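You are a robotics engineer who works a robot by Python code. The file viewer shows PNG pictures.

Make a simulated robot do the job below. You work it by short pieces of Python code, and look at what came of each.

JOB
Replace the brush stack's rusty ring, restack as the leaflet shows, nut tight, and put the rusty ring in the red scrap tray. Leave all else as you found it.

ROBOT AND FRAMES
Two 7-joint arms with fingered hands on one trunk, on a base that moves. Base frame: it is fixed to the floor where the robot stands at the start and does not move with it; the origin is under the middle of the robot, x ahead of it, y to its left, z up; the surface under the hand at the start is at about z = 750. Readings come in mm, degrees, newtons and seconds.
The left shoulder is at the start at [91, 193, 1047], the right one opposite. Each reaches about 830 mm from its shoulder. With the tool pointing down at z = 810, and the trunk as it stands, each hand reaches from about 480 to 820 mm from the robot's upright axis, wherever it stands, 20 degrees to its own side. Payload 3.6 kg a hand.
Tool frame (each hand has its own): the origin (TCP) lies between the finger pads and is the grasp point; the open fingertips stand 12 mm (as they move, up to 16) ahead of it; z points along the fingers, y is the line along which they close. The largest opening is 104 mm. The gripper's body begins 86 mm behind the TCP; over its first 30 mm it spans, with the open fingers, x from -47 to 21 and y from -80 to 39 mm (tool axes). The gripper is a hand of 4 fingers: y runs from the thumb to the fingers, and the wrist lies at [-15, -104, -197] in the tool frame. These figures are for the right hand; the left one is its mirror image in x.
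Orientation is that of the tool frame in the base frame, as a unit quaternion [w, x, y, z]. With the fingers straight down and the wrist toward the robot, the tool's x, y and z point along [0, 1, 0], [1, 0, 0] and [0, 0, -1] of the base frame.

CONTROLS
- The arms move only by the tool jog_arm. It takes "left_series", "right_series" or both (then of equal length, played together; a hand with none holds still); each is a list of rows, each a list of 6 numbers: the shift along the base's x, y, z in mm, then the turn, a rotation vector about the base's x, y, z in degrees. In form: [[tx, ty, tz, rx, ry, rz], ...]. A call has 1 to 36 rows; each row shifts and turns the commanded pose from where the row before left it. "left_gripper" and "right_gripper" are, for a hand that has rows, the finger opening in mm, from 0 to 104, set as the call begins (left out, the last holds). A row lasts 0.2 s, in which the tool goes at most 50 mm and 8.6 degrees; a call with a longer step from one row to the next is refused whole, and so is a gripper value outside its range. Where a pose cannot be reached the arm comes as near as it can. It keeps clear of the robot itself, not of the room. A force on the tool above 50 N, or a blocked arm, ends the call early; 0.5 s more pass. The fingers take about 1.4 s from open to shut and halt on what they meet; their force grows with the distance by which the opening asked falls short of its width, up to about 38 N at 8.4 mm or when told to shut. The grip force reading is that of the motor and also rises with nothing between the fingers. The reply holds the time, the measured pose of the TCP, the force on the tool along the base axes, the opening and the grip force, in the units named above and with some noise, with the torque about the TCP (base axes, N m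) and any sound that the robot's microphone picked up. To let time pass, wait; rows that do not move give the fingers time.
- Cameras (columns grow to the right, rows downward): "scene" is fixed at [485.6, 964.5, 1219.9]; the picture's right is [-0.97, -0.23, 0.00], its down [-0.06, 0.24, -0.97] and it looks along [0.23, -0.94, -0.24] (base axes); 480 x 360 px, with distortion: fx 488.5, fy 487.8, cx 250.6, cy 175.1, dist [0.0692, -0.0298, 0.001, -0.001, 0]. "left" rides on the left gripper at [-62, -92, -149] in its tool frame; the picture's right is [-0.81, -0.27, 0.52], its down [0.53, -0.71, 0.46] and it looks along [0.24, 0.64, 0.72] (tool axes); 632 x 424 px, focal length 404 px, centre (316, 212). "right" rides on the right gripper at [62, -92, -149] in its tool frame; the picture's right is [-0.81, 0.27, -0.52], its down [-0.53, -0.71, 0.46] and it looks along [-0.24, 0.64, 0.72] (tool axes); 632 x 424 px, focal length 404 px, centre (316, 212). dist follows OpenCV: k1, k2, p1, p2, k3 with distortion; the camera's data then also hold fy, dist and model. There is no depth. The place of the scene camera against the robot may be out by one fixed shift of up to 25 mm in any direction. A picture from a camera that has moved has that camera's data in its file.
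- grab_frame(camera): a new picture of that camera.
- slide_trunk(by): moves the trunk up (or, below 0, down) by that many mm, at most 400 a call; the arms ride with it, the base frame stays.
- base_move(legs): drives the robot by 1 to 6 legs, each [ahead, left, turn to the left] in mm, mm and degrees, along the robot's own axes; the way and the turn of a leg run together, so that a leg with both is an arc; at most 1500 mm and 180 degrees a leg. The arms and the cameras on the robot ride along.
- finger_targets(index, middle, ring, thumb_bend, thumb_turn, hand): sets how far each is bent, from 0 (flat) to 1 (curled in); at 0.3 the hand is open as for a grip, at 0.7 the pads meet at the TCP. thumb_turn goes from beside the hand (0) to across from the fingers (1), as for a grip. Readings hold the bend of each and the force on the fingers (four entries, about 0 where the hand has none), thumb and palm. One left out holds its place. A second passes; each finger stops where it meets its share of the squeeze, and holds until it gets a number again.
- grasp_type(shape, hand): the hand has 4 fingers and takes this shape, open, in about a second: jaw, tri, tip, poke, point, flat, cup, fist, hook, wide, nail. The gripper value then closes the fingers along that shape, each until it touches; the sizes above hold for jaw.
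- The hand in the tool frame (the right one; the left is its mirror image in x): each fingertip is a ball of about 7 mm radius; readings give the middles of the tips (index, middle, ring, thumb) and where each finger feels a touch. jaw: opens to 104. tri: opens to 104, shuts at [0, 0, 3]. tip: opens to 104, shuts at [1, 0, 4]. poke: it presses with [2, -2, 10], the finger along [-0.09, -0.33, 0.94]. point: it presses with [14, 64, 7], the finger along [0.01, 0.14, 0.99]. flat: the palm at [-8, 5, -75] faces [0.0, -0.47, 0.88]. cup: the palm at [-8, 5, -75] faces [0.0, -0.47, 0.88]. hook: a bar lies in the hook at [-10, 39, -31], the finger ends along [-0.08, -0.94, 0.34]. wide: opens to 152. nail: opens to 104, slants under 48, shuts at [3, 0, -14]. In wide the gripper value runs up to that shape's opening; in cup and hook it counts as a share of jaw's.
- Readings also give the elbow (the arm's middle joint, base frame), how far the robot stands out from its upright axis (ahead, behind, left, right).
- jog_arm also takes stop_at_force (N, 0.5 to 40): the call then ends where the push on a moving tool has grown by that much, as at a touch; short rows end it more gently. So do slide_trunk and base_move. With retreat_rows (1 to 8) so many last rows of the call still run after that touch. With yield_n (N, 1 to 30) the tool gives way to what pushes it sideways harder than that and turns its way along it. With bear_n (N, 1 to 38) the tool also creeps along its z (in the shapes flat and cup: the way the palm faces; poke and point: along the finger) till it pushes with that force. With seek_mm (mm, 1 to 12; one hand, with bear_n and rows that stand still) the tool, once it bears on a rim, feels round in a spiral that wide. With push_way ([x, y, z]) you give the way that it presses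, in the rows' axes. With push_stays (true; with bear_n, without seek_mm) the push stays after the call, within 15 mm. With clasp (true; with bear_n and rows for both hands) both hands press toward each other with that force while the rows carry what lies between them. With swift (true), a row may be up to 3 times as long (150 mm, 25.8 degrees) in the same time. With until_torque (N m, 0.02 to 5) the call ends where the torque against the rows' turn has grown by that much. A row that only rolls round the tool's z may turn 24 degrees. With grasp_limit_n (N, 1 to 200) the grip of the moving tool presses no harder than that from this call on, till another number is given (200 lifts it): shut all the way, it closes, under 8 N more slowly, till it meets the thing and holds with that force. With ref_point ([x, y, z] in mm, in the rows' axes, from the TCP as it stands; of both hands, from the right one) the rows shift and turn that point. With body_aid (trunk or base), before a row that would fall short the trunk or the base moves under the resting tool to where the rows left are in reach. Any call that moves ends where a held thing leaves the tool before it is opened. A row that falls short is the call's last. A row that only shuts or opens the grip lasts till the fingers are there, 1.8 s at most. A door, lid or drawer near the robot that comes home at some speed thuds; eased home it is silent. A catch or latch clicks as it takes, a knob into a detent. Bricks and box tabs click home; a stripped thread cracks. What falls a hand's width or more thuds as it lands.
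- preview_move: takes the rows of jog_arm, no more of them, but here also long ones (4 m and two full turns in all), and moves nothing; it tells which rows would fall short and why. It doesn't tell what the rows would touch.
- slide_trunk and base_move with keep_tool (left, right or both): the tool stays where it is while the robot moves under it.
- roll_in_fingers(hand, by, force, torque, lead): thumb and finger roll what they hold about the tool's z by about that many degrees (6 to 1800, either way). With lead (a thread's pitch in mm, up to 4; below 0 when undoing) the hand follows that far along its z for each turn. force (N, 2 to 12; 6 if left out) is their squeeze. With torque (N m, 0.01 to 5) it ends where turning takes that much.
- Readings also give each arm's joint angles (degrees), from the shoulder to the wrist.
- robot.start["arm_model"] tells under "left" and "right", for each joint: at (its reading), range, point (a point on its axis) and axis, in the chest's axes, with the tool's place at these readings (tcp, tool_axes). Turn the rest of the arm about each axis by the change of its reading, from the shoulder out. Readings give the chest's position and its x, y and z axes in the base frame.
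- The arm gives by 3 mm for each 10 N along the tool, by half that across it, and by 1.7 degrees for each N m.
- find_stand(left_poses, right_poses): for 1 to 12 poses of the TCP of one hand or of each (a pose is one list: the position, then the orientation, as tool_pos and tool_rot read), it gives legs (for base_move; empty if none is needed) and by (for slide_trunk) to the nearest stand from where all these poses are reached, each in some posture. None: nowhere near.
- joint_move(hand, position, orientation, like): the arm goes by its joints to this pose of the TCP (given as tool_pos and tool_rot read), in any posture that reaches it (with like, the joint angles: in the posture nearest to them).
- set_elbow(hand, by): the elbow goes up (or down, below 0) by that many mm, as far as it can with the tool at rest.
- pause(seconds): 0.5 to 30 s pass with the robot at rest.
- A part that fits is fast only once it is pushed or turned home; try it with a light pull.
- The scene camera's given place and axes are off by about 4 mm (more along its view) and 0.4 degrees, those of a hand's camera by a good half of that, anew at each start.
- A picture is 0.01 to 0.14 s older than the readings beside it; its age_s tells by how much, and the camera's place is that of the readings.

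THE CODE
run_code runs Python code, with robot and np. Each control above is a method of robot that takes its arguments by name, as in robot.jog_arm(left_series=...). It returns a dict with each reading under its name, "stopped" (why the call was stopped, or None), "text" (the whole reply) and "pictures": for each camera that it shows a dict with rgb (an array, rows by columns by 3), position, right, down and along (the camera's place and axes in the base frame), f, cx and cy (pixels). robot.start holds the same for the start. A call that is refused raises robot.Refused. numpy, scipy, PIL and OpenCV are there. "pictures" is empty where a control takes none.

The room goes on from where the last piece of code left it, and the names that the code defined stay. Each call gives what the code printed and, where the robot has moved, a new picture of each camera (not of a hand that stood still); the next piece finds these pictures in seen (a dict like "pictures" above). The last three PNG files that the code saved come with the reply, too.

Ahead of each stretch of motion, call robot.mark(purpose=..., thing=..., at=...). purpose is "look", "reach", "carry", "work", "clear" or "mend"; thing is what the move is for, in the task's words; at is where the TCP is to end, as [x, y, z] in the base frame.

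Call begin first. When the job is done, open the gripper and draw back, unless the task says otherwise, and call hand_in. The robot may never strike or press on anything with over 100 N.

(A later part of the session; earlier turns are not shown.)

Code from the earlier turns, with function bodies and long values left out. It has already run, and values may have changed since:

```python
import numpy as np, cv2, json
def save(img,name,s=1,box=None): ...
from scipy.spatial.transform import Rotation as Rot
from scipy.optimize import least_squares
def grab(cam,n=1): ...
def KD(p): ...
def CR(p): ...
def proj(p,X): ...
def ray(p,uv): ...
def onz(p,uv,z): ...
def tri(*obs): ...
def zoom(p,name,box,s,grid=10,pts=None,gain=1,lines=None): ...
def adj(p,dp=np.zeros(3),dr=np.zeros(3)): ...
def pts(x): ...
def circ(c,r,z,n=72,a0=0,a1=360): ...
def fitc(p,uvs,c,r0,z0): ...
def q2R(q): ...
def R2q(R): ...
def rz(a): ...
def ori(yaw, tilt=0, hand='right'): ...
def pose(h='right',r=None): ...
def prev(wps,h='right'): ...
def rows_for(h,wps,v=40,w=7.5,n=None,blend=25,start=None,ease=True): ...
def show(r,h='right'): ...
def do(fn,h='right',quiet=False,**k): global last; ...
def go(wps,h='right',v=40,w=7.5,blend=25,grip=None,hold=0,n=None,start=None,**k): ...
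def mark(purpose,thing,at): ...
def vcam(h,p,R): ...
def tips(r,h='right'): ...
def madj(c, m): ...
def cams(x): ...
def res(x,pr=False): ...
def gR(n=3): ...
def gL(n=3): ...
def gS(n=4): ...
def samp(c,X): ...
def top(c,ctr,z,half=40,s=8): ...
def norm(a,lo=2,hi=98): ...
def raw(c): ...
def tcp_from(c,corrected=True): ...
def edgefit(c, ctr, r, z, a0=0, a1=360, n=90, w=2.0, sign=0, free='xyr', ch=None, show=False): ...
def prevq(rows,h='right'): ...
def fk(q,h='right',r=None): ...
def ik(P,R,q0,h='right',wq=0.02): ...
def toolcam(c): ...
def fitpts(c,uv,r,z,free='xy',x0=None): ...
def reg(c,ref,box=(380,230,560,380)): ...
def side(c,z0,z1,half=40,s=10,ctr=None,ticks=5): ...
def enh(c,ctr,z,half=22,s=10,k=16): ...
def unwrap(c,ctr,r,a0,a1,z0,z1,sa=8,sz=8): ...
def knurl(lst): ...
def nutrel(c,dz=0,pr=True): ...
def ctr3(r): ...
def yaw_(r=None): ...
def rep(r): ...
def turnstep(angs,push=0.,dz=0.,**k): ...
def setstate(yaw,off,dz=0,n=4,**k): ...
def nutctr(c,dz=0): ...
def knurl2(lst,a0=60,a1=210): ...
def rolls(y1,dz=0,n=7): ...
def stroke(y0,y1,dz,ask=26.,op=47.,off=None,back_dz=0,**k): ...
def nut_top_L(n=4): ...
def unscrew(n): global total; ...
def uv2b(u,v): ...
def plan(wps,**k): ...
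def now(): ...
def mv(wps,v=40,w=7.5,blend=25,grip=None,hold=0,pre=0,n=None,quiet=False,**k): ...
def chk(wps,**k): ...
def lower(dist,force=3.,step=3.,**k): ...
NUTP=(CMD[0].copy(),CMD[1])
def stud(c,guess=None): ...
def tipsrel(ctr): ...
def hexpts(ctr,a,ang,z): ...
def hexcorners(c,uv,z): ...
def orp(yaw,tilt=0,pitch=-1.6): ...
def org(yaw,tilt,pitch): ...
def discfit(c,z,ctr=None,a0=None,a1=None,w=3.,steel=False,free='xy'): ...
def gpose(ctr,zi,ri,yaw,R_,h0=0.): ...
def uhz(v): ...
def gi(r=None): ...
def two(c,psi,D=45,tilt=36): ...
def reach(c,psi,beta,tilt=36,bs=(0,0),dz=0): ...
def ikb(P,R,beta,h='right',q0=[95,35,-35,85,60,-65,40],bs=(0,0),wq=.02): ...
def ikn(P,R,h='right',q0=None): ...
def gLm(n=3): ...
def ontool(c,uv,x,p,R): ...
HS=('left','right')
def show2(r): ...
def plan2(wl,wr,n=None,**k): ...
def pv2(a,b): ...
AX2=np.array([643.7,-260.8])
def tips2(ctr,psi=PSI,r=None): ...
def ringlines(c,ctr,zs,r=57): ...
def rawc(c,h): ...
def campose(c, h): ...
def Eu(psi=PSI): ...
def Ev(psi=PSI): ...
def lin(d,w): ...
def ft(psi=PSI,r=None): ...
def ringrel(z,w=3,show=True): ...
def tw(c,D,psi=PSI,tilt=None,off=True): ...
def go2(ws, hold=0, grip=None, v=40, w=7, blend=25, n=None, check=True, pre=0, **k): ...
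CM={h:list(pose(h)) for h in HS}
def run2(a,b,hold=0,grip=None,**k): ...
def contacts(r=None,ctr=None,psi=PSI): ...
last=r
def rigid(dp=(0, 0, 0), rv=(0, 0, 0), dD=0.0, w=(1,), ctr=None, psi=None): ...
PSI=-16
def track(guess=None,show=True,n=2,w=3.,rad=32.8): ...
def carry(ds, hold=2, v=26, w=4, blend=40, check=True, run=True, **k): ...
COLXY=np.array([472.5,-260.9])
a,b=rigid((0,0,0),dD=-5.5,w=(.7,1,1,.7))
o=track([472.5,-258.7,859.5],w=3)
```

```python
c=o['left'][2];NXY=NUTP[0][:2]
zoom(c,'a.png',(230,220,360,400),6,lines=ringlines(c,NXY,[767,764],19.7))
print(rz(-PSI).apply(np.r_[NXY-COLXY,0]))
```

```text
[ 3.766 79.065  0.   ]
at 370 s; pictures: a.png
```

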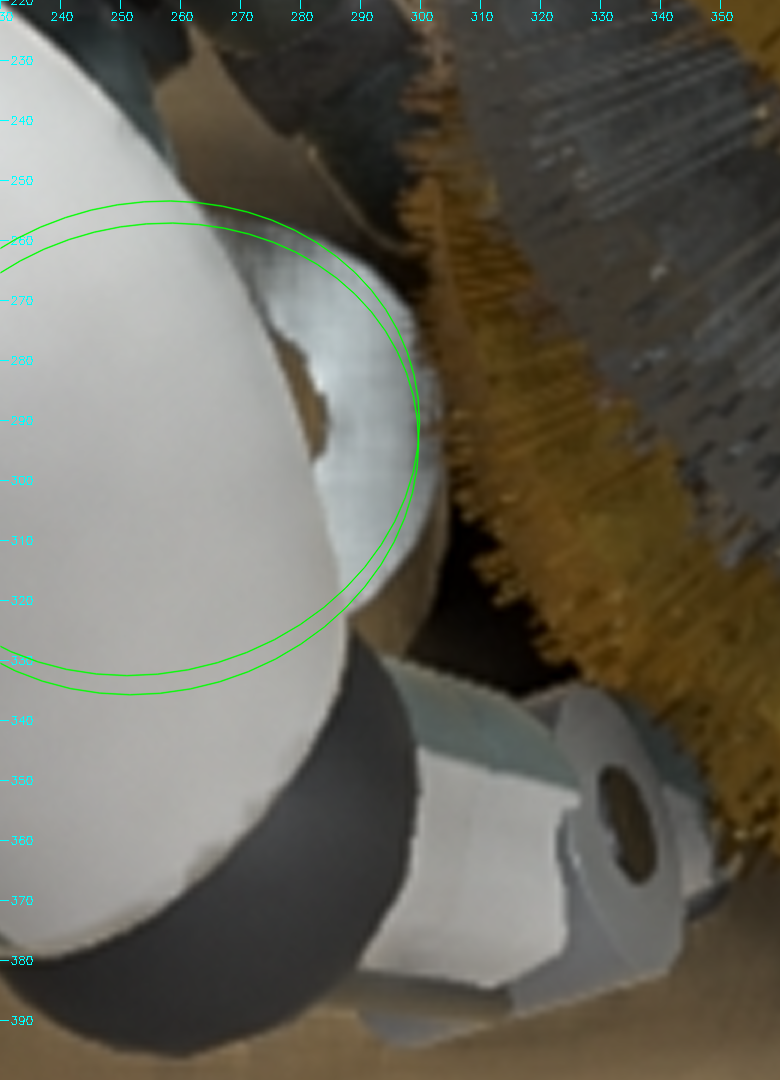

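```python
PSI=-15;PXY=np.array([471.8,-259.5]);PILE_SET=dict(CM={h:[CM[h][0].copy(),CM[h][1]] for h in HS},o=o)
mid=(CM['left'][0]+CM['right'][0])/2;D0=np.linalg.norm(CM['left'][0]-CM['right'][0])/2;print(mid,D0)
OFF={'left':np.array([.6,1.,0]),'right':np.array([.3,0.,0])}
mark('clear','upper three rings',CM['right'][0]-25*Ev(PSI)+[0,0,60])
m=mid-rz(PSI).apply([.45,.5,0])
r=go2([(m+[0,0,.5],D0+7,PSI,4,3),(m+[0,0,25],D0+24,PSI,14,12),(np.r_[m[:2]+[25,0],895],84,PSI,36,35),(np.r_[AX2+[-8,0],900],80,PSI,36,15),(np.r_[AX2,882.5],63,PSI,12)],grip=58,hold=1)
mark('reach','rusty ring',CM['right'][0])
ft(PSI);tips2(AX2,PSI);o=track([644.5,-259.5,889.5],w=3)
cS=gS(3);zoom(cS,'a.png',(255,150,420,270),6)
```

```text
[ 471.933 -260.037  766.029] 52.635035672962324
16 ['every row is in reach']
t 374.2 stop None
   l pos [661.7, -200.3, 882.6] err [ 0.9 -1.2  0.1] rot [ 0.  -0.2  0. ] F [0.5, -0.9, -0.6] w 58.7 ff [0.1, 0.0, 0.1, 0.1, 0.0, 0.0]
   r pos [628.5, -321.7, 882.6] err [0.8 0.  0.1] rot [-0.1 -0.  -0.1] F [0.5, -0.1, -0.6] w 59.1 ff [0.0, 0.0, 0.1, 0.0, 0.0, 0.0]
   l F uvz [ 0.7 -0.7 -0.6] T [-0.03  0.01  0.01] defl [ 1.1 -0.9  0.1] touch None
   r F uvz [ 0.5  0.  -0.6] T [-0.02 -0.06  0.  ] defl [0.8 0.2 0.1] touch None
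   l idx [ 38.3  61.  879.3] r 72.1 th [-34.6  61.5 879.7] r 70.6 tool [[0.3, 36.6, 4.0], [0.4, -36.3, 3.2]]
   r idx [ 37.1 -61.1 878.9] r 71.5 th [-35.6 -61.5 880.1] r 71.1 tool [[-0.8, 36.0, 4.0], [-0.5, -36.7, 2.7]]
   l [ 643.69 -258.45  891.75   32.8     0.09] rel [ -0.6 -62.1   9.7]
   r [ 643.87 -262.05  892.92   32.8     0.09] rel [-0.1 61.6  9.9]
at 374 s; pictures: scene, right, left, a.png
```

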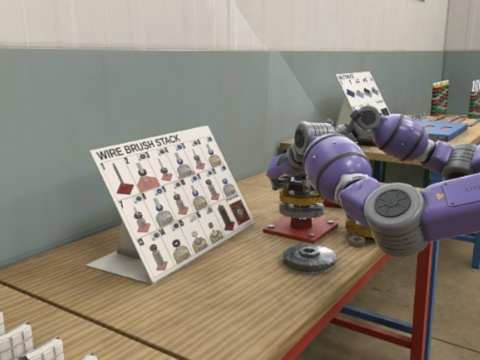

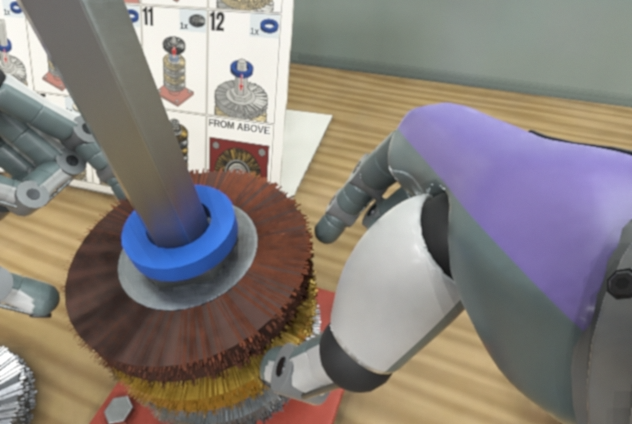

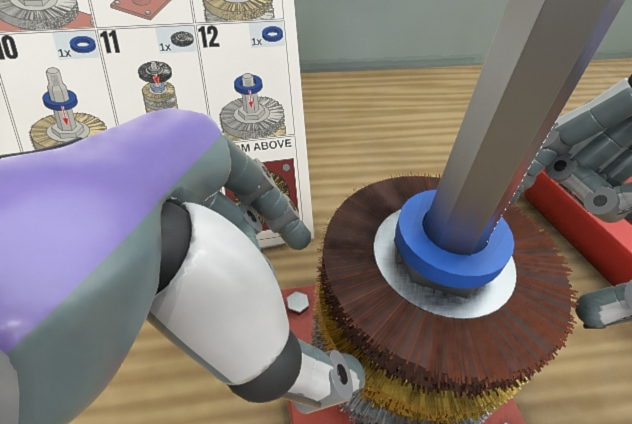

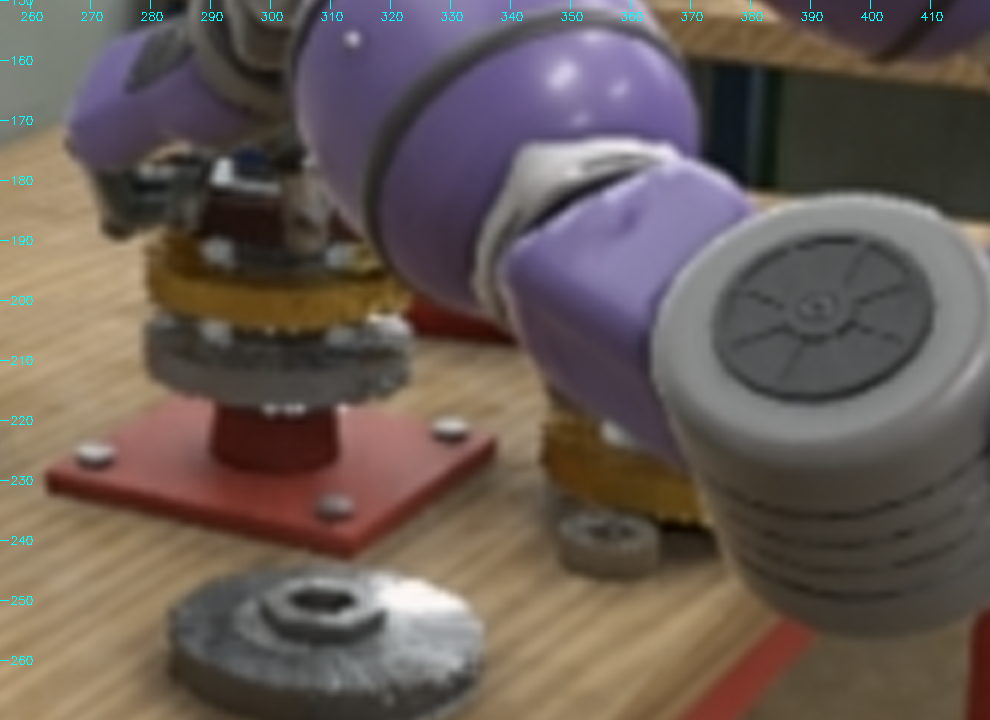

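```python
a,b=rigid(1.0*Eu(PSI)+[0,0,1],dD=25,w=(2,3,2,1.5,1.2,1.2,1,.7))
r=run2(a,b,hold=3,grip=42);ft(PSI);tips2(AX2,PSI);contacts(psi=PSI)
for h in HS: print(h,r[h+'_bend'],r[h+'_gripper_force'])
Fl,Fr=[rz(-PSI).apply(r[h+'_force'])[1] for h in HS]
if r['stopped'] is None and min(Fl,-Fr)>12:
    o=track([644.5,-259.5,890]);mark('carry','rusty ring',CM['right'][0]+[0,0,15])
    a,b=rigid((0,0,15),w=(.6,1,1,1,.6));r=run2(a,b,hold=3);ft(PSI);tips2(AX2,PSI);contacts(psi=PSI);o=track()
```

```text
t 376.5 stop None
   l pos [661.6, -212.7, 884.7] err [ 6.3 10.8  1.2] rot [ 1.2 -0.1  1.5] F [5.64, 22.25, 1.17] w 47.3 ff [16.7, 0.0, 0.0, 0.0, 7.3, 0.0]
   r pos [633.2, -307.7, 886.2] err [-2.  -9.8  2.7] rot [-0.8  0.1 -1.2] F [-5.68, -19.6, 1.91] w 55.7 ff [14.8, 0.1, 0.0, 0.1, 8.3, 0.0]
   l F uvz [-0.3 23.   1.2] T [0.19 0.13 0.33] defl [ 3.3 12.1  1.2] touch [[-0.6, 33.1, 10.5], None, None, [2.1, -34.3, 11.0]]
   r F uvz [ -0.4 -20.4   1.9] T [-0.19  0.13 -0.31] defl [  0.6 -10.    2.7] touch [[0.0, 38.4, 12.0], None, None, [-3.4, -38.9, 10.8]]
   l idx [ 36.2  51.4 880.6] r 62.9 th [-26.9  53.4 880.2] r 59.8 tool [[1.9, 31.4, 3.6], [5.2, -31.7, 2.0]]
   r idx [ 36.7 -48.6 881.8] r 60.9 th [-32.2 -49.8 880.3] r 59.3 tool [[-2.5, 34.7, 3.7], [-5.4, -34.2, 3.3]]
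    l 0 az 35 r 59.3 z 876.3;    l 3 az 108 r 54.3 z 874.6;    r 0 az -61 r 58.3 z 876.5;    r 3 az -145 r 57.2 z 875.3;
   net F [-0.7  2.5  3.1] net T [-0.03  0.25  0.09]
left [0.51, 0.97, 0.99, 0.52, 1.0] 5.0
right [0.47, 0.98, 0.99, 0.48, 1.0] 5.4
   l [ 643.55 -258.31  893.32   32.8     0.07] rel [ -4.  -50.5   8. ]
   r [ 642.95 -262.32  893.63   32.8     0.1 ] rel [-2.8 48.4  6.9]
t 378.2 stop None
   l pos [661.4, -212.8, 893.9] err [ 6.1 10.7 -4.6] rot [1.2 0.  1.4] F [5.5, 19.63, -3.76] w 46.6 ff [31.0, 0.1, 0.1, 0.1, 8.1, 0.0]
   r pos [634.5, -307.8, 896.2] err [-0.7 -9.9 -2.3] rot [-0.8  0.3 -1.2] F [-4.9, -18.41, -2.93] w 60.4 ff [13.9, 0.0, 0.0, 0.0, 8.4, 0.0]
   l F uvz [ 0.2 20.4 -3.8] T [0.21 0.06 0.29] defl [ 3.1 11.9 -4.6] touch [[-0.7, 33.8, 10.6], None, None, [4.0, -35.1, 11.5]]
   r F uvz [  0.  -19.1  -2.9] T [-0.19  0.04 -0.32] defl [ 1.9 -9.8 -2.3] touch [[-0.7, 40.1, 10.7], None, None, [-5.1, -40.5, 10.2]]
   l idx [ 36.8  51.8 888.5] r 63.5 th [-27.4  53.5 888.4] r 60.1 tool [[3.0, 32.2, 4.3], [6.0, -32.0, 2.7]]
   r idx [ 40.5 -48.  890.7] r 62.8 th [-33.  -51.2 890.4] r 60.9 tool [[-2.7, 37.2, 4.8], [-6.8, -36.2, 2.4]]
    l 0 az 34 r 59.4 z 885.4;    l 3 az 108 r 55.8 z 882.4;    r 0 az -60 r 61.2 z 887.0;    r 3 az -144 r 58.6 z 885.0;
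   net F [ 0.3  1.3 -6.7] net T [-0.03  0.13 -0.01]
   l [ 644.09 -257.96  901.13   32.8     0.08] rel [ -4.8 -49.3   6.2]
   r [ 643.89 -260.21  901.56   32.8     0.09] rel [-3.2 46.4  5.7]
at 378 s; pictures: scene, right, left
```

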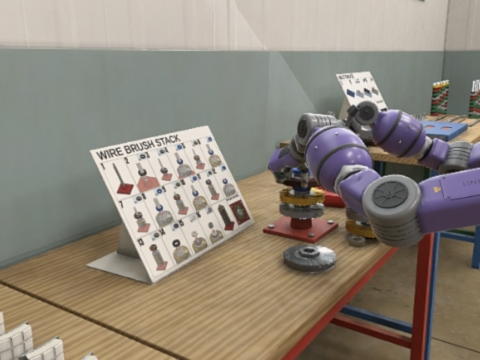

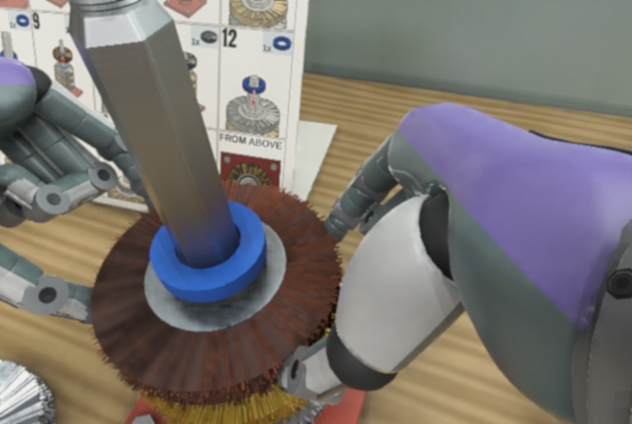

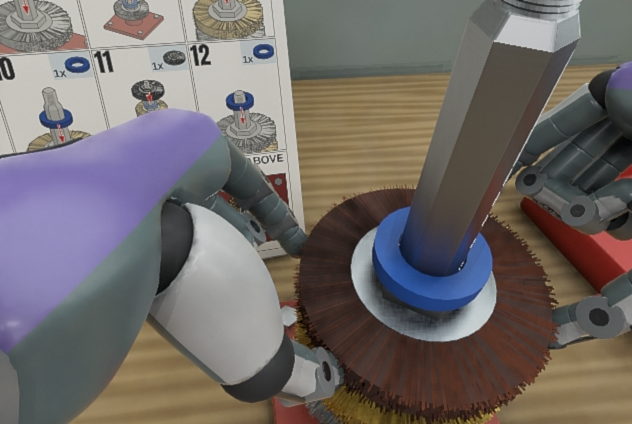

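```python
mark('carry','rusty ring',CM['right'][0]+[0,0,170])
a,b=rigid((0,0,168),.8*Ev(PSI),w=(.3,.7,1,1,1,1,1,1,1,1,.7,.3))
if pv2(a,b):
    r=run2(a,b,hold=2,grasp_limit_n=10);ft(PSI);tips2(AX2,PSI);contacts(psi=PSI);o=track()
    for h in HS: print(h,r[h+'_bend'],r[h+'_gripper_force'],r[h+'_joint angles'])
    RP=np.array([728.,0.]);d=RP-[644.5,-260]
    for yw in (0,10,-10):
        carry([((d[0]*.4,d[1]*.55,0),yw*.4),((d[0],d[1],-150),yw),((d[0],d[1],-302),yw)],run=False)
        mid=(CM['left'][0]+CM['right'][0])/2
        for h in HS:
            q,e=ikn(mid+[d[0],d[1],-302]+rz(yw).apply(CM[h][0]-mid),rz(yw)*CM[h][1],h);print('   ',h,q.round(),round(e,1))
```

```text
12 ['every row is in reach']
t 381.1 stop None
   l pos [662.3, -214.8, 1064.0] err [ 7.   8.7 -2.5] rot [0.9 0.  1.1] F [5.88, 19.23, -2.53] w 44.0 ff [28.9, 0.0, 0.1, 0.0, 8.8, 0.0]
   r pos [635.3, -306.8, 1066.5] err [ 0.1 -8.9 -0. ] rot [-0.8  0.  -1.2] F [-5.32, -18.97, -1.54] w 60.9 ff [14.1, 0.0, 0.0, 0.1, 9.0, 0.1]
   l F uvz [ 0.7 20.1 -2.5] T [ 0.19 -0.02  0.28] defl [ 4.5 10.2 -2.5] touch [[-1.0, 34.0, 10.3], None, None, [4.2, -33.4, 9.7]]
   r F uvz [ -0.2 -19.7  -1.5] T [-0.19  0.01 -0.3 ] defl [ 2.4 -8.6 -0. ] touch [[0.0, 40.9, 11.1], None, None, [-5.4, -40.0, 8.3]]
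   l idx [  37.1   49.6 1058.9] r 61.9 th [ -23.8   53.9 1058.4] r 58.9 tool [[2.4, 31.1, 3.8], [7.8, -29.7, 2.0]]
   r idx [  41.8  -47.4 1060.7] r 63.2 th [ -33.7  -51.5 1059.8] r 61.5 tool [[-3.1, 38.1, 4.4], [-8.7, -37.3, 2.5]]
    l 0 az 32 r 58.9 z 1055.5;    l 3 az 106 r 54.0 z 1054.3;    r 0 az -58 r 60.7 z 1057.0;    r 3 az -144 r 58.1 z 1057.0;
   net F [ 0.5  0.4 -4.1] net T [-0.05  0.01 -0.02]
   l [ 643.57 -260.52 1069.16   32.8     0.09] rel [ -6.1 -49.4   5.5]
   r [ 641.48 -261.93 1069.27   32.8     0.1 ] rel [-4.5 45.1  3.3]
left [0.51, 1.0, 1.0, 0.53, 1.0] 9.9 [124.0, 10.0, -46.7, 63.1, 60.6, -78.4, 55.7]
right [0.46, 0.97, 0.99, 0.45, 1.0] 4.4 [116.1, 26.7, -28.6, 69.5, 62.6, -88.8, 39.9]
22 ['every row is in reach']
    left [ 88.  34. -33.  58.  76. -57.  11.] 0.0
    right [ 93.  -3. -46.  53.  36. -50.  52.] 0.0
22 ['every row is in reach']
    left [ 84.  40. -40.  72.  68. -50.  33.] 0.0
    right [ 98.  -6. -42.  39.  51. -47.  28.] 0.0
22 ['every row is in reach']
    left [ 95.  27. -29.  39.  80. -66. -11.] 0.0
    right [ 90.  -3. -47.  61.  21. -55.  70.] 0.0
at 381 s; pictures: scene, right, left
```

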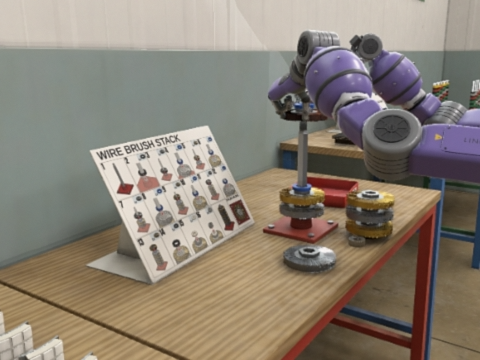

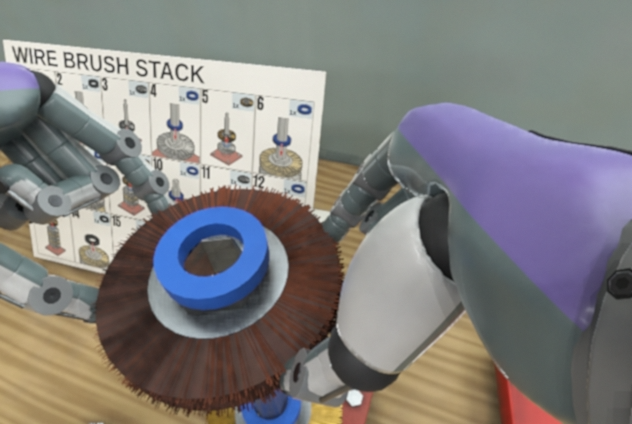

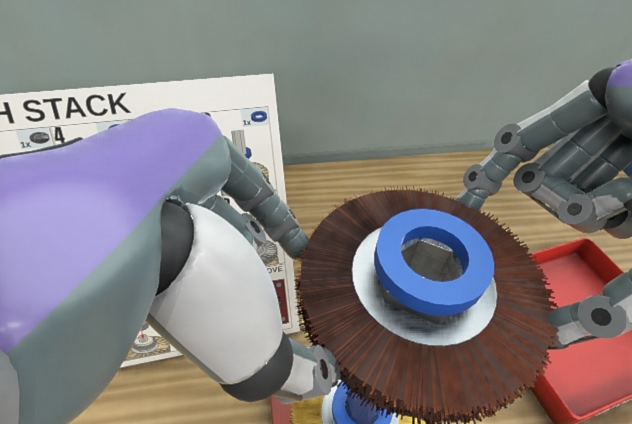

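```python
def cyl_d(X,c,R,z1):
    X=np.atleast_2d(X);dr=np.maximum(np.hypot(*(X[:,:2]-c).T)-R,0);dz=np.maximum(X[:,2]-z1,0);return np.hypot(dr,dz)
def armclear(q,h,obs):
    p,R,J=fk(q,h);s=np.linspace(0,1,25)[:,None];S=np.diag([1 if h=='right' else -1,1,1.])
    parts={'fore':(J[3]+(J[5]-J[3])*s,np.interp(s[:,0],[0,.3,.62,.85,1],[55,50,64,48,45])),'wrist':(J[5]+(J[6]-J[5])*s,45),
           'neck':(p+R.apply((np.array([-15,-104,-197])+(np.array([3,60,70]))*s)@S),38),
           'palm':(p+R.apply(np.array([[x,y,z] for x in(-47,21) for y,z in((-68,-129),(-68,-100),(0,-129),(0,-80),(39,-100),(39,-80))])@S),0),'cam':(p+R.apply(np.array([[62,-92,-149.]])@S),25)}
    return {on:{k:int((cyl_d(X,*ob)-r_).min()) for k,(X,r_) in parts.items()} for on,ob in obs.items()},J[3].round(),J[5].round()
OBS={'pile':(PXY,59,860),'stack':(AX2,59,872),'shaft':(AX2,14,1040)}
mid=(CM['left'][0]+CM['right'][0])/2
for RP in ([728,0],[735,30]):
  d=np.array(RP)-[642.5,-261]
  for yw in (0,10,-10):
    h='right';q,e=ikn(mid+[d[0],d[1],-302]+rz(yw).apply(CM[h][0]-mid),rz(yw)*CM[h][1],h);print(RP,yw,round(e,1),*armclear(q,h,OBS))
for psi in (-1,-16,-31):
  for tilt in (36,22,14):
    (Pl,Rl_),(Pr,Rr_)=two([598,-59,763],psi,47,tilt);q,e=ikn(Pr,Rr_,'right',[90,10,-40,70,40,-55,45]);print(psi,tilt,round(e,1),*armclear(q,'right',OBS))
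```

```text
[728, 0] 0 0.0 {'pile': {'fore': -8, 'wrist': 80, 'neck': 88, 'palm': 143, 'cam': 184}, 'stack': {'fore': 45, 'wrist': 39, 'neck': 46, 'palm': 64, 'cam': 136}, 'shaft': {'fore': 79, 'wrist': 79, 'neck': 85, 'palm': 109, 'cam': 172}} [ 318. -234.  896.] [ 589. -134.  917.]
[728, 0] 10 0.0 {'pile': {'fore': 1, 'wrist': 84, 'neck': 91, 'palm': 153, 'cam': 177}, 'stack': {'fore': 21, 'wrist': 18, 'neck': 25, 'palm': 56, 'cam': 118}, 'shaft': {'fore': 49, 'wrist': 49, 'neck': 56, 'palm': 101, 'cam': 154}} [ 332. -220.  924.] [ 614. -157.  917.]
[728, 0] -10 0.0 {'pile': {'fore': -5, 'wrist': 88, 'neck': 95, 'palm': 142, 'cam': 196}, 'stack': {'fore': 75, 'wrist': 63, 'neck': 68, 'palm': 65, 'cam': 155}, 'shaft': {'fore': 112, 'wrist': 107, 'neck': 113, 'palm': 110, 'cam': 192}} [ 309. -232.  880.] [ 567. -107.  917.]
[735, 30] 0 0.0 {'pile': {'fore': 10, 'wrist': 105, 'neck': 113, 'palm': 168, 'cam': 212}, 'stack': {'fore': 67, 'wrist': 66, 'neck': 73, 'palm': 95, 'cam': 164}, 'shaft': {'fore': 103, 'wrist': 104, 'neck': 111, 'palm': 140, 'cam': 202}} [ 326. -208.  910.] [ 596. -104.  917.]
[735, 30] 10 0.1 {'pile': {'fore': 24, 'wrist': 106, 'neck': 114, 'palm': 176, 'cam': 204}, 'stack': {'fore': 43, 'wrist': 43, 'neck': 50, 'palm': 86, 'cam': 146}, 'shaft': {'fore': 76, 'wrist': 76, 'neck': 84, 'palm': 131, 'cam': 184}} [ 340. -188.  946.] [ 621. -127.  917.]
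[735, 30] -10 0.0 {'pile': {'fore': 16, 'wrist': 115, 'neck': 122, 'palm': 169, 'cam': 224}, 'stack': {'fore': 92, 'wrist': 91, 'neck': 97, 'palm': 96, 'cam': 183}, 'shaft': {'fore': 132, 'wrist': 135, 'neck': 141, 'palm': 141, 'cam': 222}} [ 317. -207.  893.] [574. -77. 917.]
-1 36 0.0 {'pile': {'fore': -31, 'wrist': -21, 'neck': -10, 'palm': 9, 'cam': 62}, 'stack': {'fore': 60, 'wrist': 27, 'neck': 19, 'palm': 0, 'cam': 108}, 'shaft': {'fore': 96, 'wrist': 72, 'neck': 64, 'palm': 44, 'cam': 144}} [ 235. -345.  838.] [ 491. -232.  914.]
-1 22 0.0 {'pile': {'fore': -14, 'wrist': 10, 'neck': 21, 'palm': 25, 'cam': 95}, 'stack': {'fore': 83, 'wrist': 46, 'neck': 36, 'palm': 14, 'cam': 134}, 'shaft': {'fore': 108, 'wrist': 87, 'neck': 81, 'palm': 59, 'cam': 171}} [ 256. -338.  855.] [ 491. -192.  940.]
-1 14 0.0 {'pile': {'fore': -4, 'wrist': 29, 'neck': 39, 'palm': 40, 'cam': 113}, 'stack': {'fore': 98, 'wrist': 60, 'neck': 49, 'palm': 25, 'cam': 150}, 'shaft': {'fore': 119, 'wrist': 99, 'neck': 93, 'palm': 70, 'cam': 188}} [ 269. -330.  865.] [ 492. -166.  951.]
-16 36 0.0 {'pile': {'fore': -15, 'wrist': -18, 'neck': -9, 'palm': 7, 'cam': 80}, 'stack': {'fore': 106, 'wrist': 70, 'neck': 55, 'palm': 12, 'cam': 137}, 'shaft': {'fore': 145, 'wrist': 114, 'neck': 100, 'palm': 57, 'cam': 175}} [ 213. -330.  812.] [ 449. -198.  914.]
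-16 22 0.0 {'pile': {'fore': -5, 'wrist': 18, 'neck': 26, 'palm': 30, 'cam': 115}, 'stack': {'fore': 120, 'wrist': 81, 'neck': 65, 'palm': 21, 'cam': 158}, 'shaft': {'fore': 150, 'wrist': 123, 'neck': 110, 'palm': 66, 'cam': 195}} [ 245. -322.  835.] [ 460. -160.  940.]
-16 14 0.0 {'pile': {'fore': 2, 'wrist': 39, 'neck': 45, 'palm': 47, 'cam': 135}, 'stack': {'fore': 130, 'wrist': 90, 'neck': 74, 'palm': 29, 'cam': 171}, 'shaft': {'fore': 157, 'wrist': 130, 'neck': 118, 'palm': 74, 'cam': 209}} [ 263. -313.  849.] [ 467. -135.  951.]
-31 36 0.0 {'pile': {'fore': 18, 'wrist': 9, 'neck': 13, 'palm': 17, 'cam': 106}, 'stack': {'fore': 149, 'wrist': 110, 'neck': 90, 'palm': 45, 'cam': 166}, 'shaft': {'fore': 189, 'wrist': 155, 'neck': 135, 'palm': 90, 'cam': 204}} [ 198. -293.  786.] [ 418. -155.  914.]
-31 22 0.0 {'pile': {'fore': 15, 'wrist': 41, 'neck': 41, 'palm': 39, 'cam': 139}, 'stack': {'fore': 155, 'wrist': 115, 'neck': 95, 'palm': 47, 'cam': 179}, 'shaft': {'fore': 189, 'wrist': 157, 'neck': 140, 'palm': 92, 'cam': 218}} [ 242. -294.  818.] [ 439. -121.  940.]
-31 14 0.0 {'pile': {'fore': 19, 'wrist': 60, 'neck': 58, 'palm': 56, 'cam': 158}, 'stack': {'fore': 156, 'wrist': 120, 'neck': 99, 'palm': 50, 'cam': 189}, 'shaft': {'fore': 191, 'wrist': 161, 'neck': 144, 'palm': 95, 'cam': 227}} [ 264. -287.  837.] [452. -99. 951.]
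at 381 s; pictures: none, as the robot has not moved
```

```python
for RP in ([728,55],[715,70],[700,85]):
  d=np.array(RP)-[642.5,-261]
  for yw in (0,8):
    h='right';q,e=ikn(mid+[d[0],d[1],-302]+rz(yw).apply(CM[h][0]-mid),rz(yw)*CM[h][1],h);cl=armclear(q,h,OBS);print(RP,yw,round(e,1),q.round(),{k:min(v.values()) for k,v in cl[0].items()},cl[1:])
    carry([((d[0]*.4,d[1]*.55,0),yw*.4),((d[0],d[1],-150),yw),((d[0],d[1],-302),yw)],run=False)
print(last['right_elbow'],last['chest position'])
```

```text
[728, 55] 0 0.0 [ 95. -11. -48.  46.  32. -48.  56.] {'pile': 22, 'stack': 87, 'shaft': 125} (array([ 324., -197.,  908.]), array([589., -79., 917.]))
23 ['every row is in reach']
[728, 55] 8 0.0 [ 99. -13. -45.  34.  45. -44.  36.] {'pile': 27, 'stack': 69, 'shaft': 105} (array([ 334., -187.,  930.]), array([609., -98., 917.]))
23 ['every row is in reach']
[715, 70] 0 0.0 [ 93. -10. -49.  51.  28. -50.  60.] {'pile': 26, 'stack': 101, 'shaft': 141} (array([ 319., -197.,  897.]), array([576., -64., 917.]))
24 ['every row is in reach']
[715, 70] 8 0.0 [ 96. -12. -47.  42.  41. -46.  43.] {'pile': 25, 'stack': 83, 'shaft': 120} (array([ 328., -192.,  915.]), array([596., -83., 917.]))
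24 ['every row is in reach']
[700, 85] 0 0.0 [ 91. -10. -51.  56.  25. -52.  64.] {'pile': 31, 'stack': 115, 'shaft': 157} (array([ 313., -196.,  887.]), array([561., -49., 917.]))
24 ['every row is in reach']
[700, 85] 8 0.0 [ 94. -11. -49.  49.  37. -49.  48.] {'pile': 26, 'stack': 97, 'shaft': 136} (array([ 321., -195.,  901.]), array([581., -68., 917.]))
24 ['every row is in reach']
[291.3, -402.1, 1022.2] [73.8, -17.4, 1056.6]
at 381 s; pictures: scene
```

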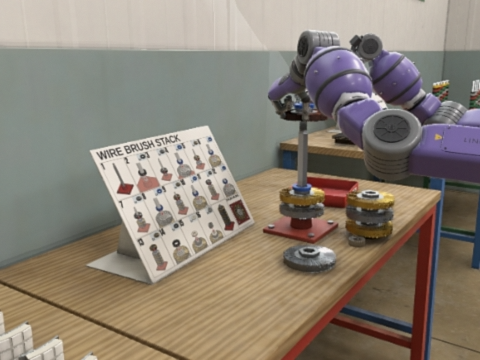

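```python
RP=np.array([722.,60.]);d=RP-[642.5,-261]
mark('carry','rusty ring',CM['right'][0]+[d[0],d[1],-300])
r=carry([((d[0]*.55,d[1]*.55,0),2),((d[0],d[1],-120),4),((d[0],d[1],-235),4)],v=30,hold=1);PSI=-11
ft(PSI);tips2(RP,PSI);contacts(ctr=RP,psi=PSI);o=track()
print(r['right_elbow'],r['chest position'],armclear(r['right_joint angles'],'right',OBS))
```

```text
19 ['every row is in reach']
t 385.5 stop None
   l pos [734.7, 108.3, 833.3] err [ 2.5 10.2  1.8] rot [ 0.7 -0.1  1.3] F [4.5, 16.5, -1.0] w 45.6 ff [12.4, 0.0, 0.0, 0.0, 5.4, 0.1]
   r pos [717.8, 13.0, 830.7] err [ 0.5 -9.5 -0.8] rot [-1.   0.2 -1.1] F [-3.7, -17.1, -3.6] w 59.9 ff [13.6, 0.0, 0.0, 0.1, 14.5, 0.1]
   l F uvz [ 1.3 17.1 -1. ] T [0.18 0.01 0.22] defl [ 0.5 10.5  1.8] touch [[-0.2, 33.2, 11.1], None, None, [2.7, -33.2, 10.4]]
   r F uvz [ -0.4 -17.5  -3.6] T [-0.17 -0.02 -0.12] defl [ 2.3 -9.3 -0.8] touch [[-0.2, 38.6, 10.5], None, None, [-7.8, -41.3, 8.8]]
   l idx [ 34.3  50.3 828.4] r 60.9 th [-26.9  53.5 828.4] r 59.8 tool [[2.4, 31.1, 3.8], [6.6, -30.0, 1.9]]
   r idx [ 42.3 -47.5 826. ] r 63.6 th [-33.4 -53.2 823.4] r 62.8 tool [[-2.3, 37.5, 3.5], [-10.2, -38.0, 2.4]]
    l 0 az 39 r 57.1 z 823.9;    l 3 az 113 r 54.3 z 823.7;    r 0 az -55 r 60.3 z 821.4;    r 3 az -139 r 60.0 z 819.6;
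   net F [ 0.9 -0.4 -4.6] net T [ 0.13  0.01 -0.01]
   l [720.04  59.43 834.36  32.8    0.21] rel [ -3.9 -52.    2.2]
   r [721.02  55.38 832.42  32.8    0.2 ] rel [-6.8 43.2  3.6]
[347.6, -246.3, 999.5] [73.8, -17.2, 1056.8] ({'pile': {'fore': 77, 'wrist': 150, 'neck': 157, 'palm': 185, 'cam': 247}, 'stack': {'fore': 106, 'wrist': 107, 'neck': 114, 'palm': 118, 'cam': 206}, 'shaft': {'fore': 103, 'wrist': 121, 'neck': 127, 'palm': 158, 'cam': 220}}, array([ 351., -245., 1001.]), array([593., -88., 984.]))
at 386 s; pictures: scene, right, left
```

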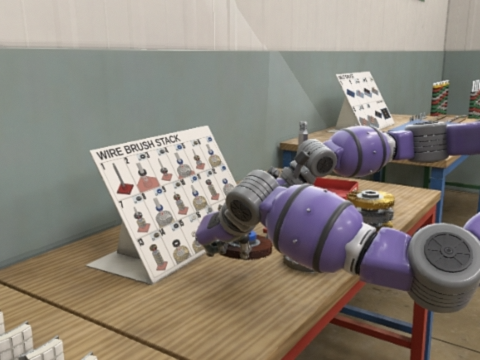

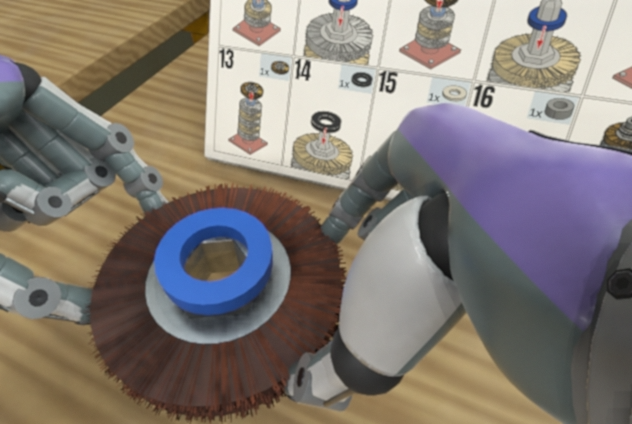

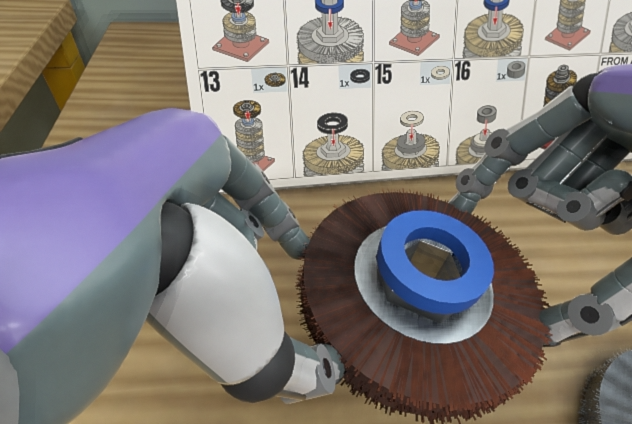

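```python
r=carry([((0,0,-54),0,18),((0,0,-67),0,4.5)],hold=2,blend=4)
ft(PSI);tips2(RP,PSI);contacts(ctr=RP,psi=PSI);o=track()
print(r['right_elbow'],armclear(r['right_joint angles'],'right',OBS)[0]['pile'])
```

```text
8 ['every row is in reach']
t 387.8 stop None
   l pos [734.6, 107.6, 766.2] err [2.4 9.5 1.7] rot [1.  0.1 1.1] F [4.65, 17.03, -2.56] w 46.2 ff [12.4, 0.1, 0.0, 0.0, 6.0, 0.0]
   r pos [718.1, 11.1, 766.6] err [  0.8 -11.4   2.1] rot [-0.8  0.2 -0.7] F [-3.81, -16.66, 5.29] w 59.1 ff [10.8, 0.1, 0.0, 0.0, 10.9, 0.0]
   l F uvz [ 1.3 17.6 -2.6] T [0.16 0.11 0.19] defl [0.6 9.8 1.7] touch [[0.5, 32.8, 10.1], None, None, [3.0, -33.2, 9.6]]
   r F uvz [ -0.6 -17.1   5.3] T [-0.17 -0.02 -0.07] defl [  3.  -11.1   2.1] touch [[0.0, 39.3, 11.7], None, None, [-6.4, -42.3, 9.7]]
   l idx [ 34.3  49.5 761.1] r 60.2 th [-26.9  52.8 761.4] r 59.3 tool [[2.4, 31.1, 3.8], [6.6, -30.0, 1.9]]
   r idx [ 41.6 -48.9 761.7] r 64.2 th [-33.1 -54.9 759.2] r 64.1 tool [[-2.3, 36.2, 3.8], [-10.0, -38.4, 2.7]]
    l 0 az 40 r 57.2 z 757.0;    l 3 az 112 r 54.4 z 757.2;    r 0 az -55 r 61.7 z 756.5;    r 3 az -139 r 60.5 z 755.6;
   net F [0.8 0.5 2.7] net T [-0.39  0.07 -0.01]
   l [721.4   59.54 770.53  32.8    0.07] rel [ -3.6 -50.5   5.2]
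   r [721.32  57.33 772.1   32.8    0.1 ] rel [-6.8 44.5  3.8]
[345.9, -231.3, 965.1] {'fore': 33, 'wrist': 117, 'neck': 124, 'palm': 178, 'cam': 223}
at 388 s; pictures: scene, right, left
```

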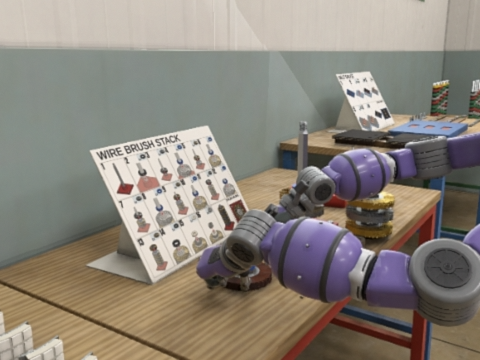

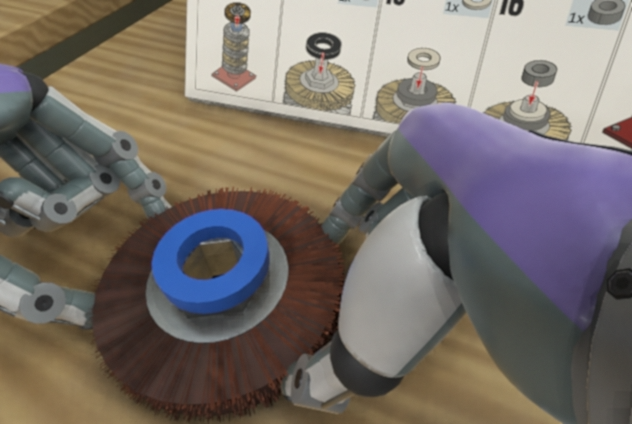

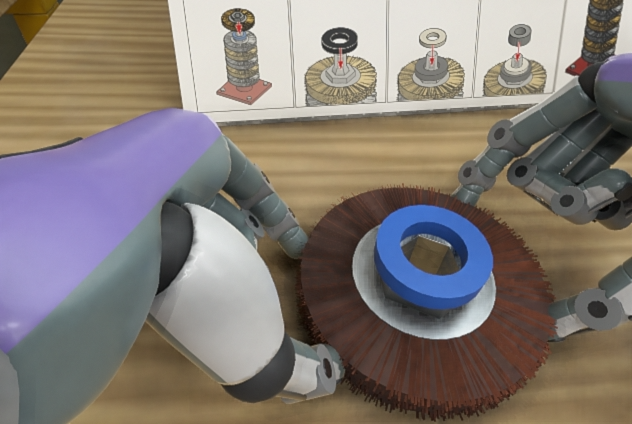

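```python
def spacer(c,g,z,free='xyr',r0=23.,w=3.,a0=0,a1=360):
    return edgefit(c,g,r0,z,a0=a0,a1=a1,w=w,free=free,ch=[1,0,-1.],sign=1)
for h in HS:
    c=o[h][2];p=o[h][1]
    e,uv=spacer(c,[722,59],789,a0=-80,a1=40);print(h,e.round(2))
    e,uv=edgefit(c,e[:2],23,789,w=2,free='xyr');print(h,e.round(2),rz(-PSI).apply(e[:3]-p).round(1))
    q=proj(c,e[:3])[0];zoom(c,h[0]+'.png',(int(q[0]-90),int(q[1]-70),int(q[0]+90),int(q[1]+100)),4,pts=uv)
```

```text
left [721.42  59.21 789.    24.52   0.18]
left [721.41  59.21 789.    24.47   0.07] [ -3.5 -50.8  23.6]
right [722.39  56.95 789.    24.79   0.13]
right [722.42  57.01 789.    24.91   0.12] [-5.7 44.4 20.7]
at 388 s; pictures: l.png, r.png
```

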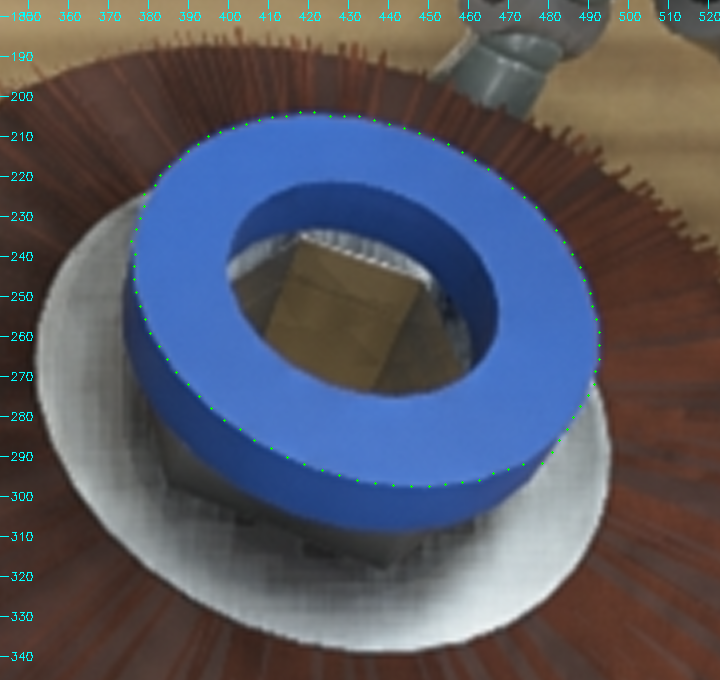

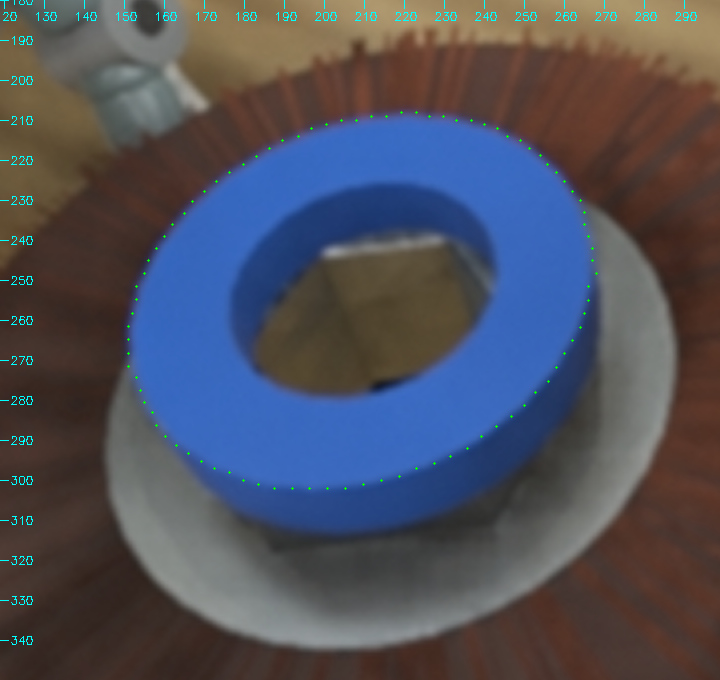

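```python
NR=np.array([598.,-59.]);SP=np.array([721.4,59.2])
RLs=ori(-11,36,'left');e=Ev(-11)
pl=CM['left'][0];pr=CM['right'][0]
SPG=np.r_[SP,786.2]+2.0*e
wl=[(pl+13*e+[0,0,-1],CM['left'][1],7,3),(pl+25*e+[0,0,2],RLs,9,4),(np.r_[SP,793]+58*e,RLs,14,10),(SPG+[0,0,1.5]+10*e,RLs,18,5),(SPG,RLs,8)]
ROBS=(np.r_[NR,850]-80*Ev(-10),ori(-10,15))
wr=[(pr-13*e+[0,0,1.5],CM['right'][1],7,3),(pr-26*e+[0,0,6],CM['right'][1],9,4),(pr-45*e+[-15,0,60],ori(-11,30),25,20),ROBS+(34,)]
a,b=plan2(wl,wr,w=6)
mark('reach','blue spacer',SPG)
if pv2(a,b):
    r=run2(a,b,hold=1,grip=63,grasp_limit_n=10);tips2(SP,-11)
    c=gLm(3);p,R=campose(c,'left');e_,uv=spacer(c,SP,788.5,free='xy',r0=24.6,a0=-80,a1=40);print(e_.round(2),rz(11).apply(e_[:3]-p).round(1))
    print(r['right_elbow'],armclear(r['right_joint angles'],'right',OBS)[0]['pile'])
```

```text
13 ['every row is in reach']
t 390.9 stop None
   l pos [722.9, 62.4, 787.3] err [1.1 1.2 1.1] rot [-0.2  0.   0.2] F [0.1, -0.2, -0.3] w 63.2 ff [0.0, 0.0, 0.0, 0.0, 0.2, 0.1]
   r pos [585.0, -138.6, 850.3] err [ 0.9 -0.8  0.3] rot [ 0.1 -0.2 -0.2] F [-0.5, -0.8, -1.0] w 67.1 ff [0.0, 0.1, 0.0, 0.0, 0.0, 0.0]
   l idx [ 40.    0.8 784.7] r 40.0 th [-38.4   2.4 784.9] r 38.5 tool [[-0.7, 39.1, 3.8], [0.7, -39.3, 2.4]]
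   r idx [ -58.5 -218.7  846.8] r 226.3 th [-135.  -219.5  846.9] r 257.7 tool [[0.0, 37.7, 3.8], [0.3, -38.8, 3.5]]
[722.08  59.34 788.5   24.6    0.13] [ 0.8 -2.4  2.6]
[284.4, -406.3, 1054.3] {'fore': 118, 'wrist': 91, 'neck': 80, 'palm': 75, 'cam': 156}
at 391 s; pictures: scene, right, left
```

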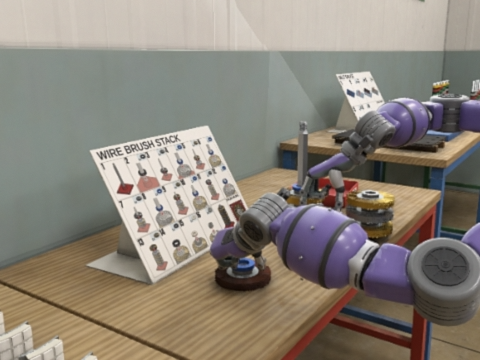

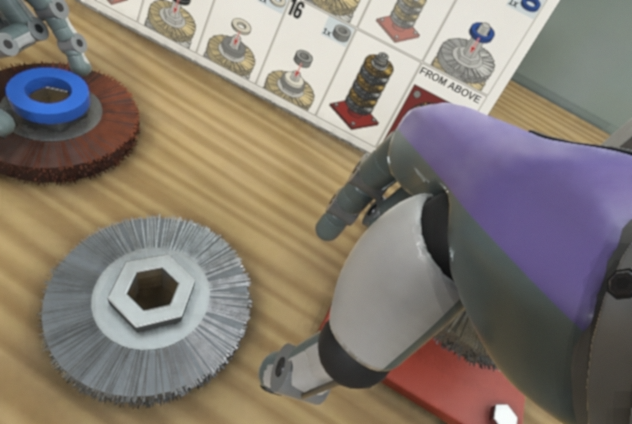

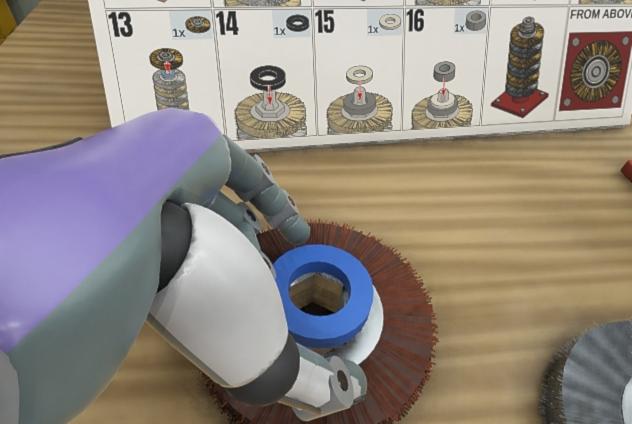

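```python
cR=gR(4)
e1,uv=edgefit(cR,NR,32.8,770.3,w=3,free='xy');print(e1.round(2))
def hexfit(c,ctr,ap,z,a0,w=2.,faces=range(6),free=(0,1,2,3)):
    # fit a horizontal hexagon (apothem ap, flats' normal a0) to edges
    u=np.array([ctr[0],ctr[1],ap,a0],float)
    for it in range(4):
        UV=[];K=[];Wt=[]
        for k in faces:
            an=np.radians(u[3]+60*k);n_=np.array([np.cos(an),np.sin(an),0]);t_=np.array([-n_[1],n_[0],0])
            s=np.linspace(-.42,.42,14)*u[2];dd=np.linspace(-w,w,41)
            X=np.r_[u[:2],z]+(u[2]+dd)[None,:,None]*n_+s[:,None,None]*t_
            I=samp(c,X);g=np.linalg.norm(np.gradient(cv2.GaussianBlur(I,(5,1),0),axis=1),axis=2)
            j=g[:,2:-2].argmax(1)+2;UV.append(proj(c,X[np.arange(14),j]));K+=[k]*14;Wt.append(g[np.arange(14),j])
        UV=np.vstack(UV);K=np.array(K);Wt=np.concatenate(Wt);Wt=np.clip(Wt/np.median(Wt),0,1);q=onz(c,UV,z)[:,:2]
        def f(x):
            v=u.copy();v[list(free)]=x;an=np.radians(v[3]+60*K);return Wt*((q[:,0]-v[0])*np.cos(an)+(q[:,1]-v[1])*np.sin(an)-v[2])
        s_=least_squares(f,u[list(free)],loss='cauchy',f_scale=.2);u[list(free)]=s_.x;w=max(w*.7,.9)
    return np.r_[u,np.median(abs(s_.fun))],UV
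e2,uv2=hexfit(cR,e1[:2],12.5,778.6,28);print(e2.round(2))
e3,uv3=hexfit(cR,e1[:2],21,778.6,28);print(e3.round(2))
zoom(cR,'a.png',(80,235,220,365),6,pts=np.vstack([uv,uv2,uv3]))
def run1(h,rows,hold=0,grip=None,**k):
    global last
    if grip is not None: k[h+'_gripper']=float(grip)
    r=robot.jog_arm(**{h+'_series':rows+[[0.]*6]*hold},**k);last=r
    for w in rows: CM[h]=[CM[h][0]+np.array(w[:3]),Rot.from_rotvec(np.radians(w[3:]))*CM[h][1]]
    show2(r)
    if r['stopped']: CM[h]=list(pose(h,r))
    return r
def mv1(h,wps,hold=0,pre=0,grip=None,v=40,w=7,blend=25,n=None,check=True,**k):
    rows=rows_for(h,wps,v=v,w=w,blend=blend,n=n,start=CM[h])
    if check:
        t=robot.preview_move(**{h+'_series':rows})['text']
        if 'every row is in reach' not in t: print('NOT RUN',t);return None
    return run1(h,[[0.]*6]*pre+rows,hold=hold,grip=grip,**k)
r=run1('left',[[0.]*6],hold=1,grip=30,grasp_limit_n=10);print(r['left_touch'],r['left_gripper_force'])
```

```text
[598.93 -58.98 770.3   32.8    0.14]
[598.96 -59.04  12.21  28.17   0.13]
[598.43 -59.19  20.59  28.46   0.08]
t 392.4 stop None
   l pos [722.8, 62.3, 787.4] err [1.  1.1 1.2] rot [-0.2  0.   0.2] F [0.15, -0.03, -0.03] w 42.4 ff [9.6, 0.0, 0.1, 0.0, 9.6, 0.1]
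   r pos [585.1, -138.4, 850.4] err [ 1.  -0.6  0.4] rot [ 0.1 -0.2 -0.2] F [-0.06, -0.04, -0.03] w 67.1 ff [0.0, 0.0, 0.0, 0.0, 0.0, 0.0]
[[-0.6, 22.4, 3.7], None, None, [-0.4, -25.8, 2.5]] 9.7
at 392 s; pictures: scene, left, a.png
```

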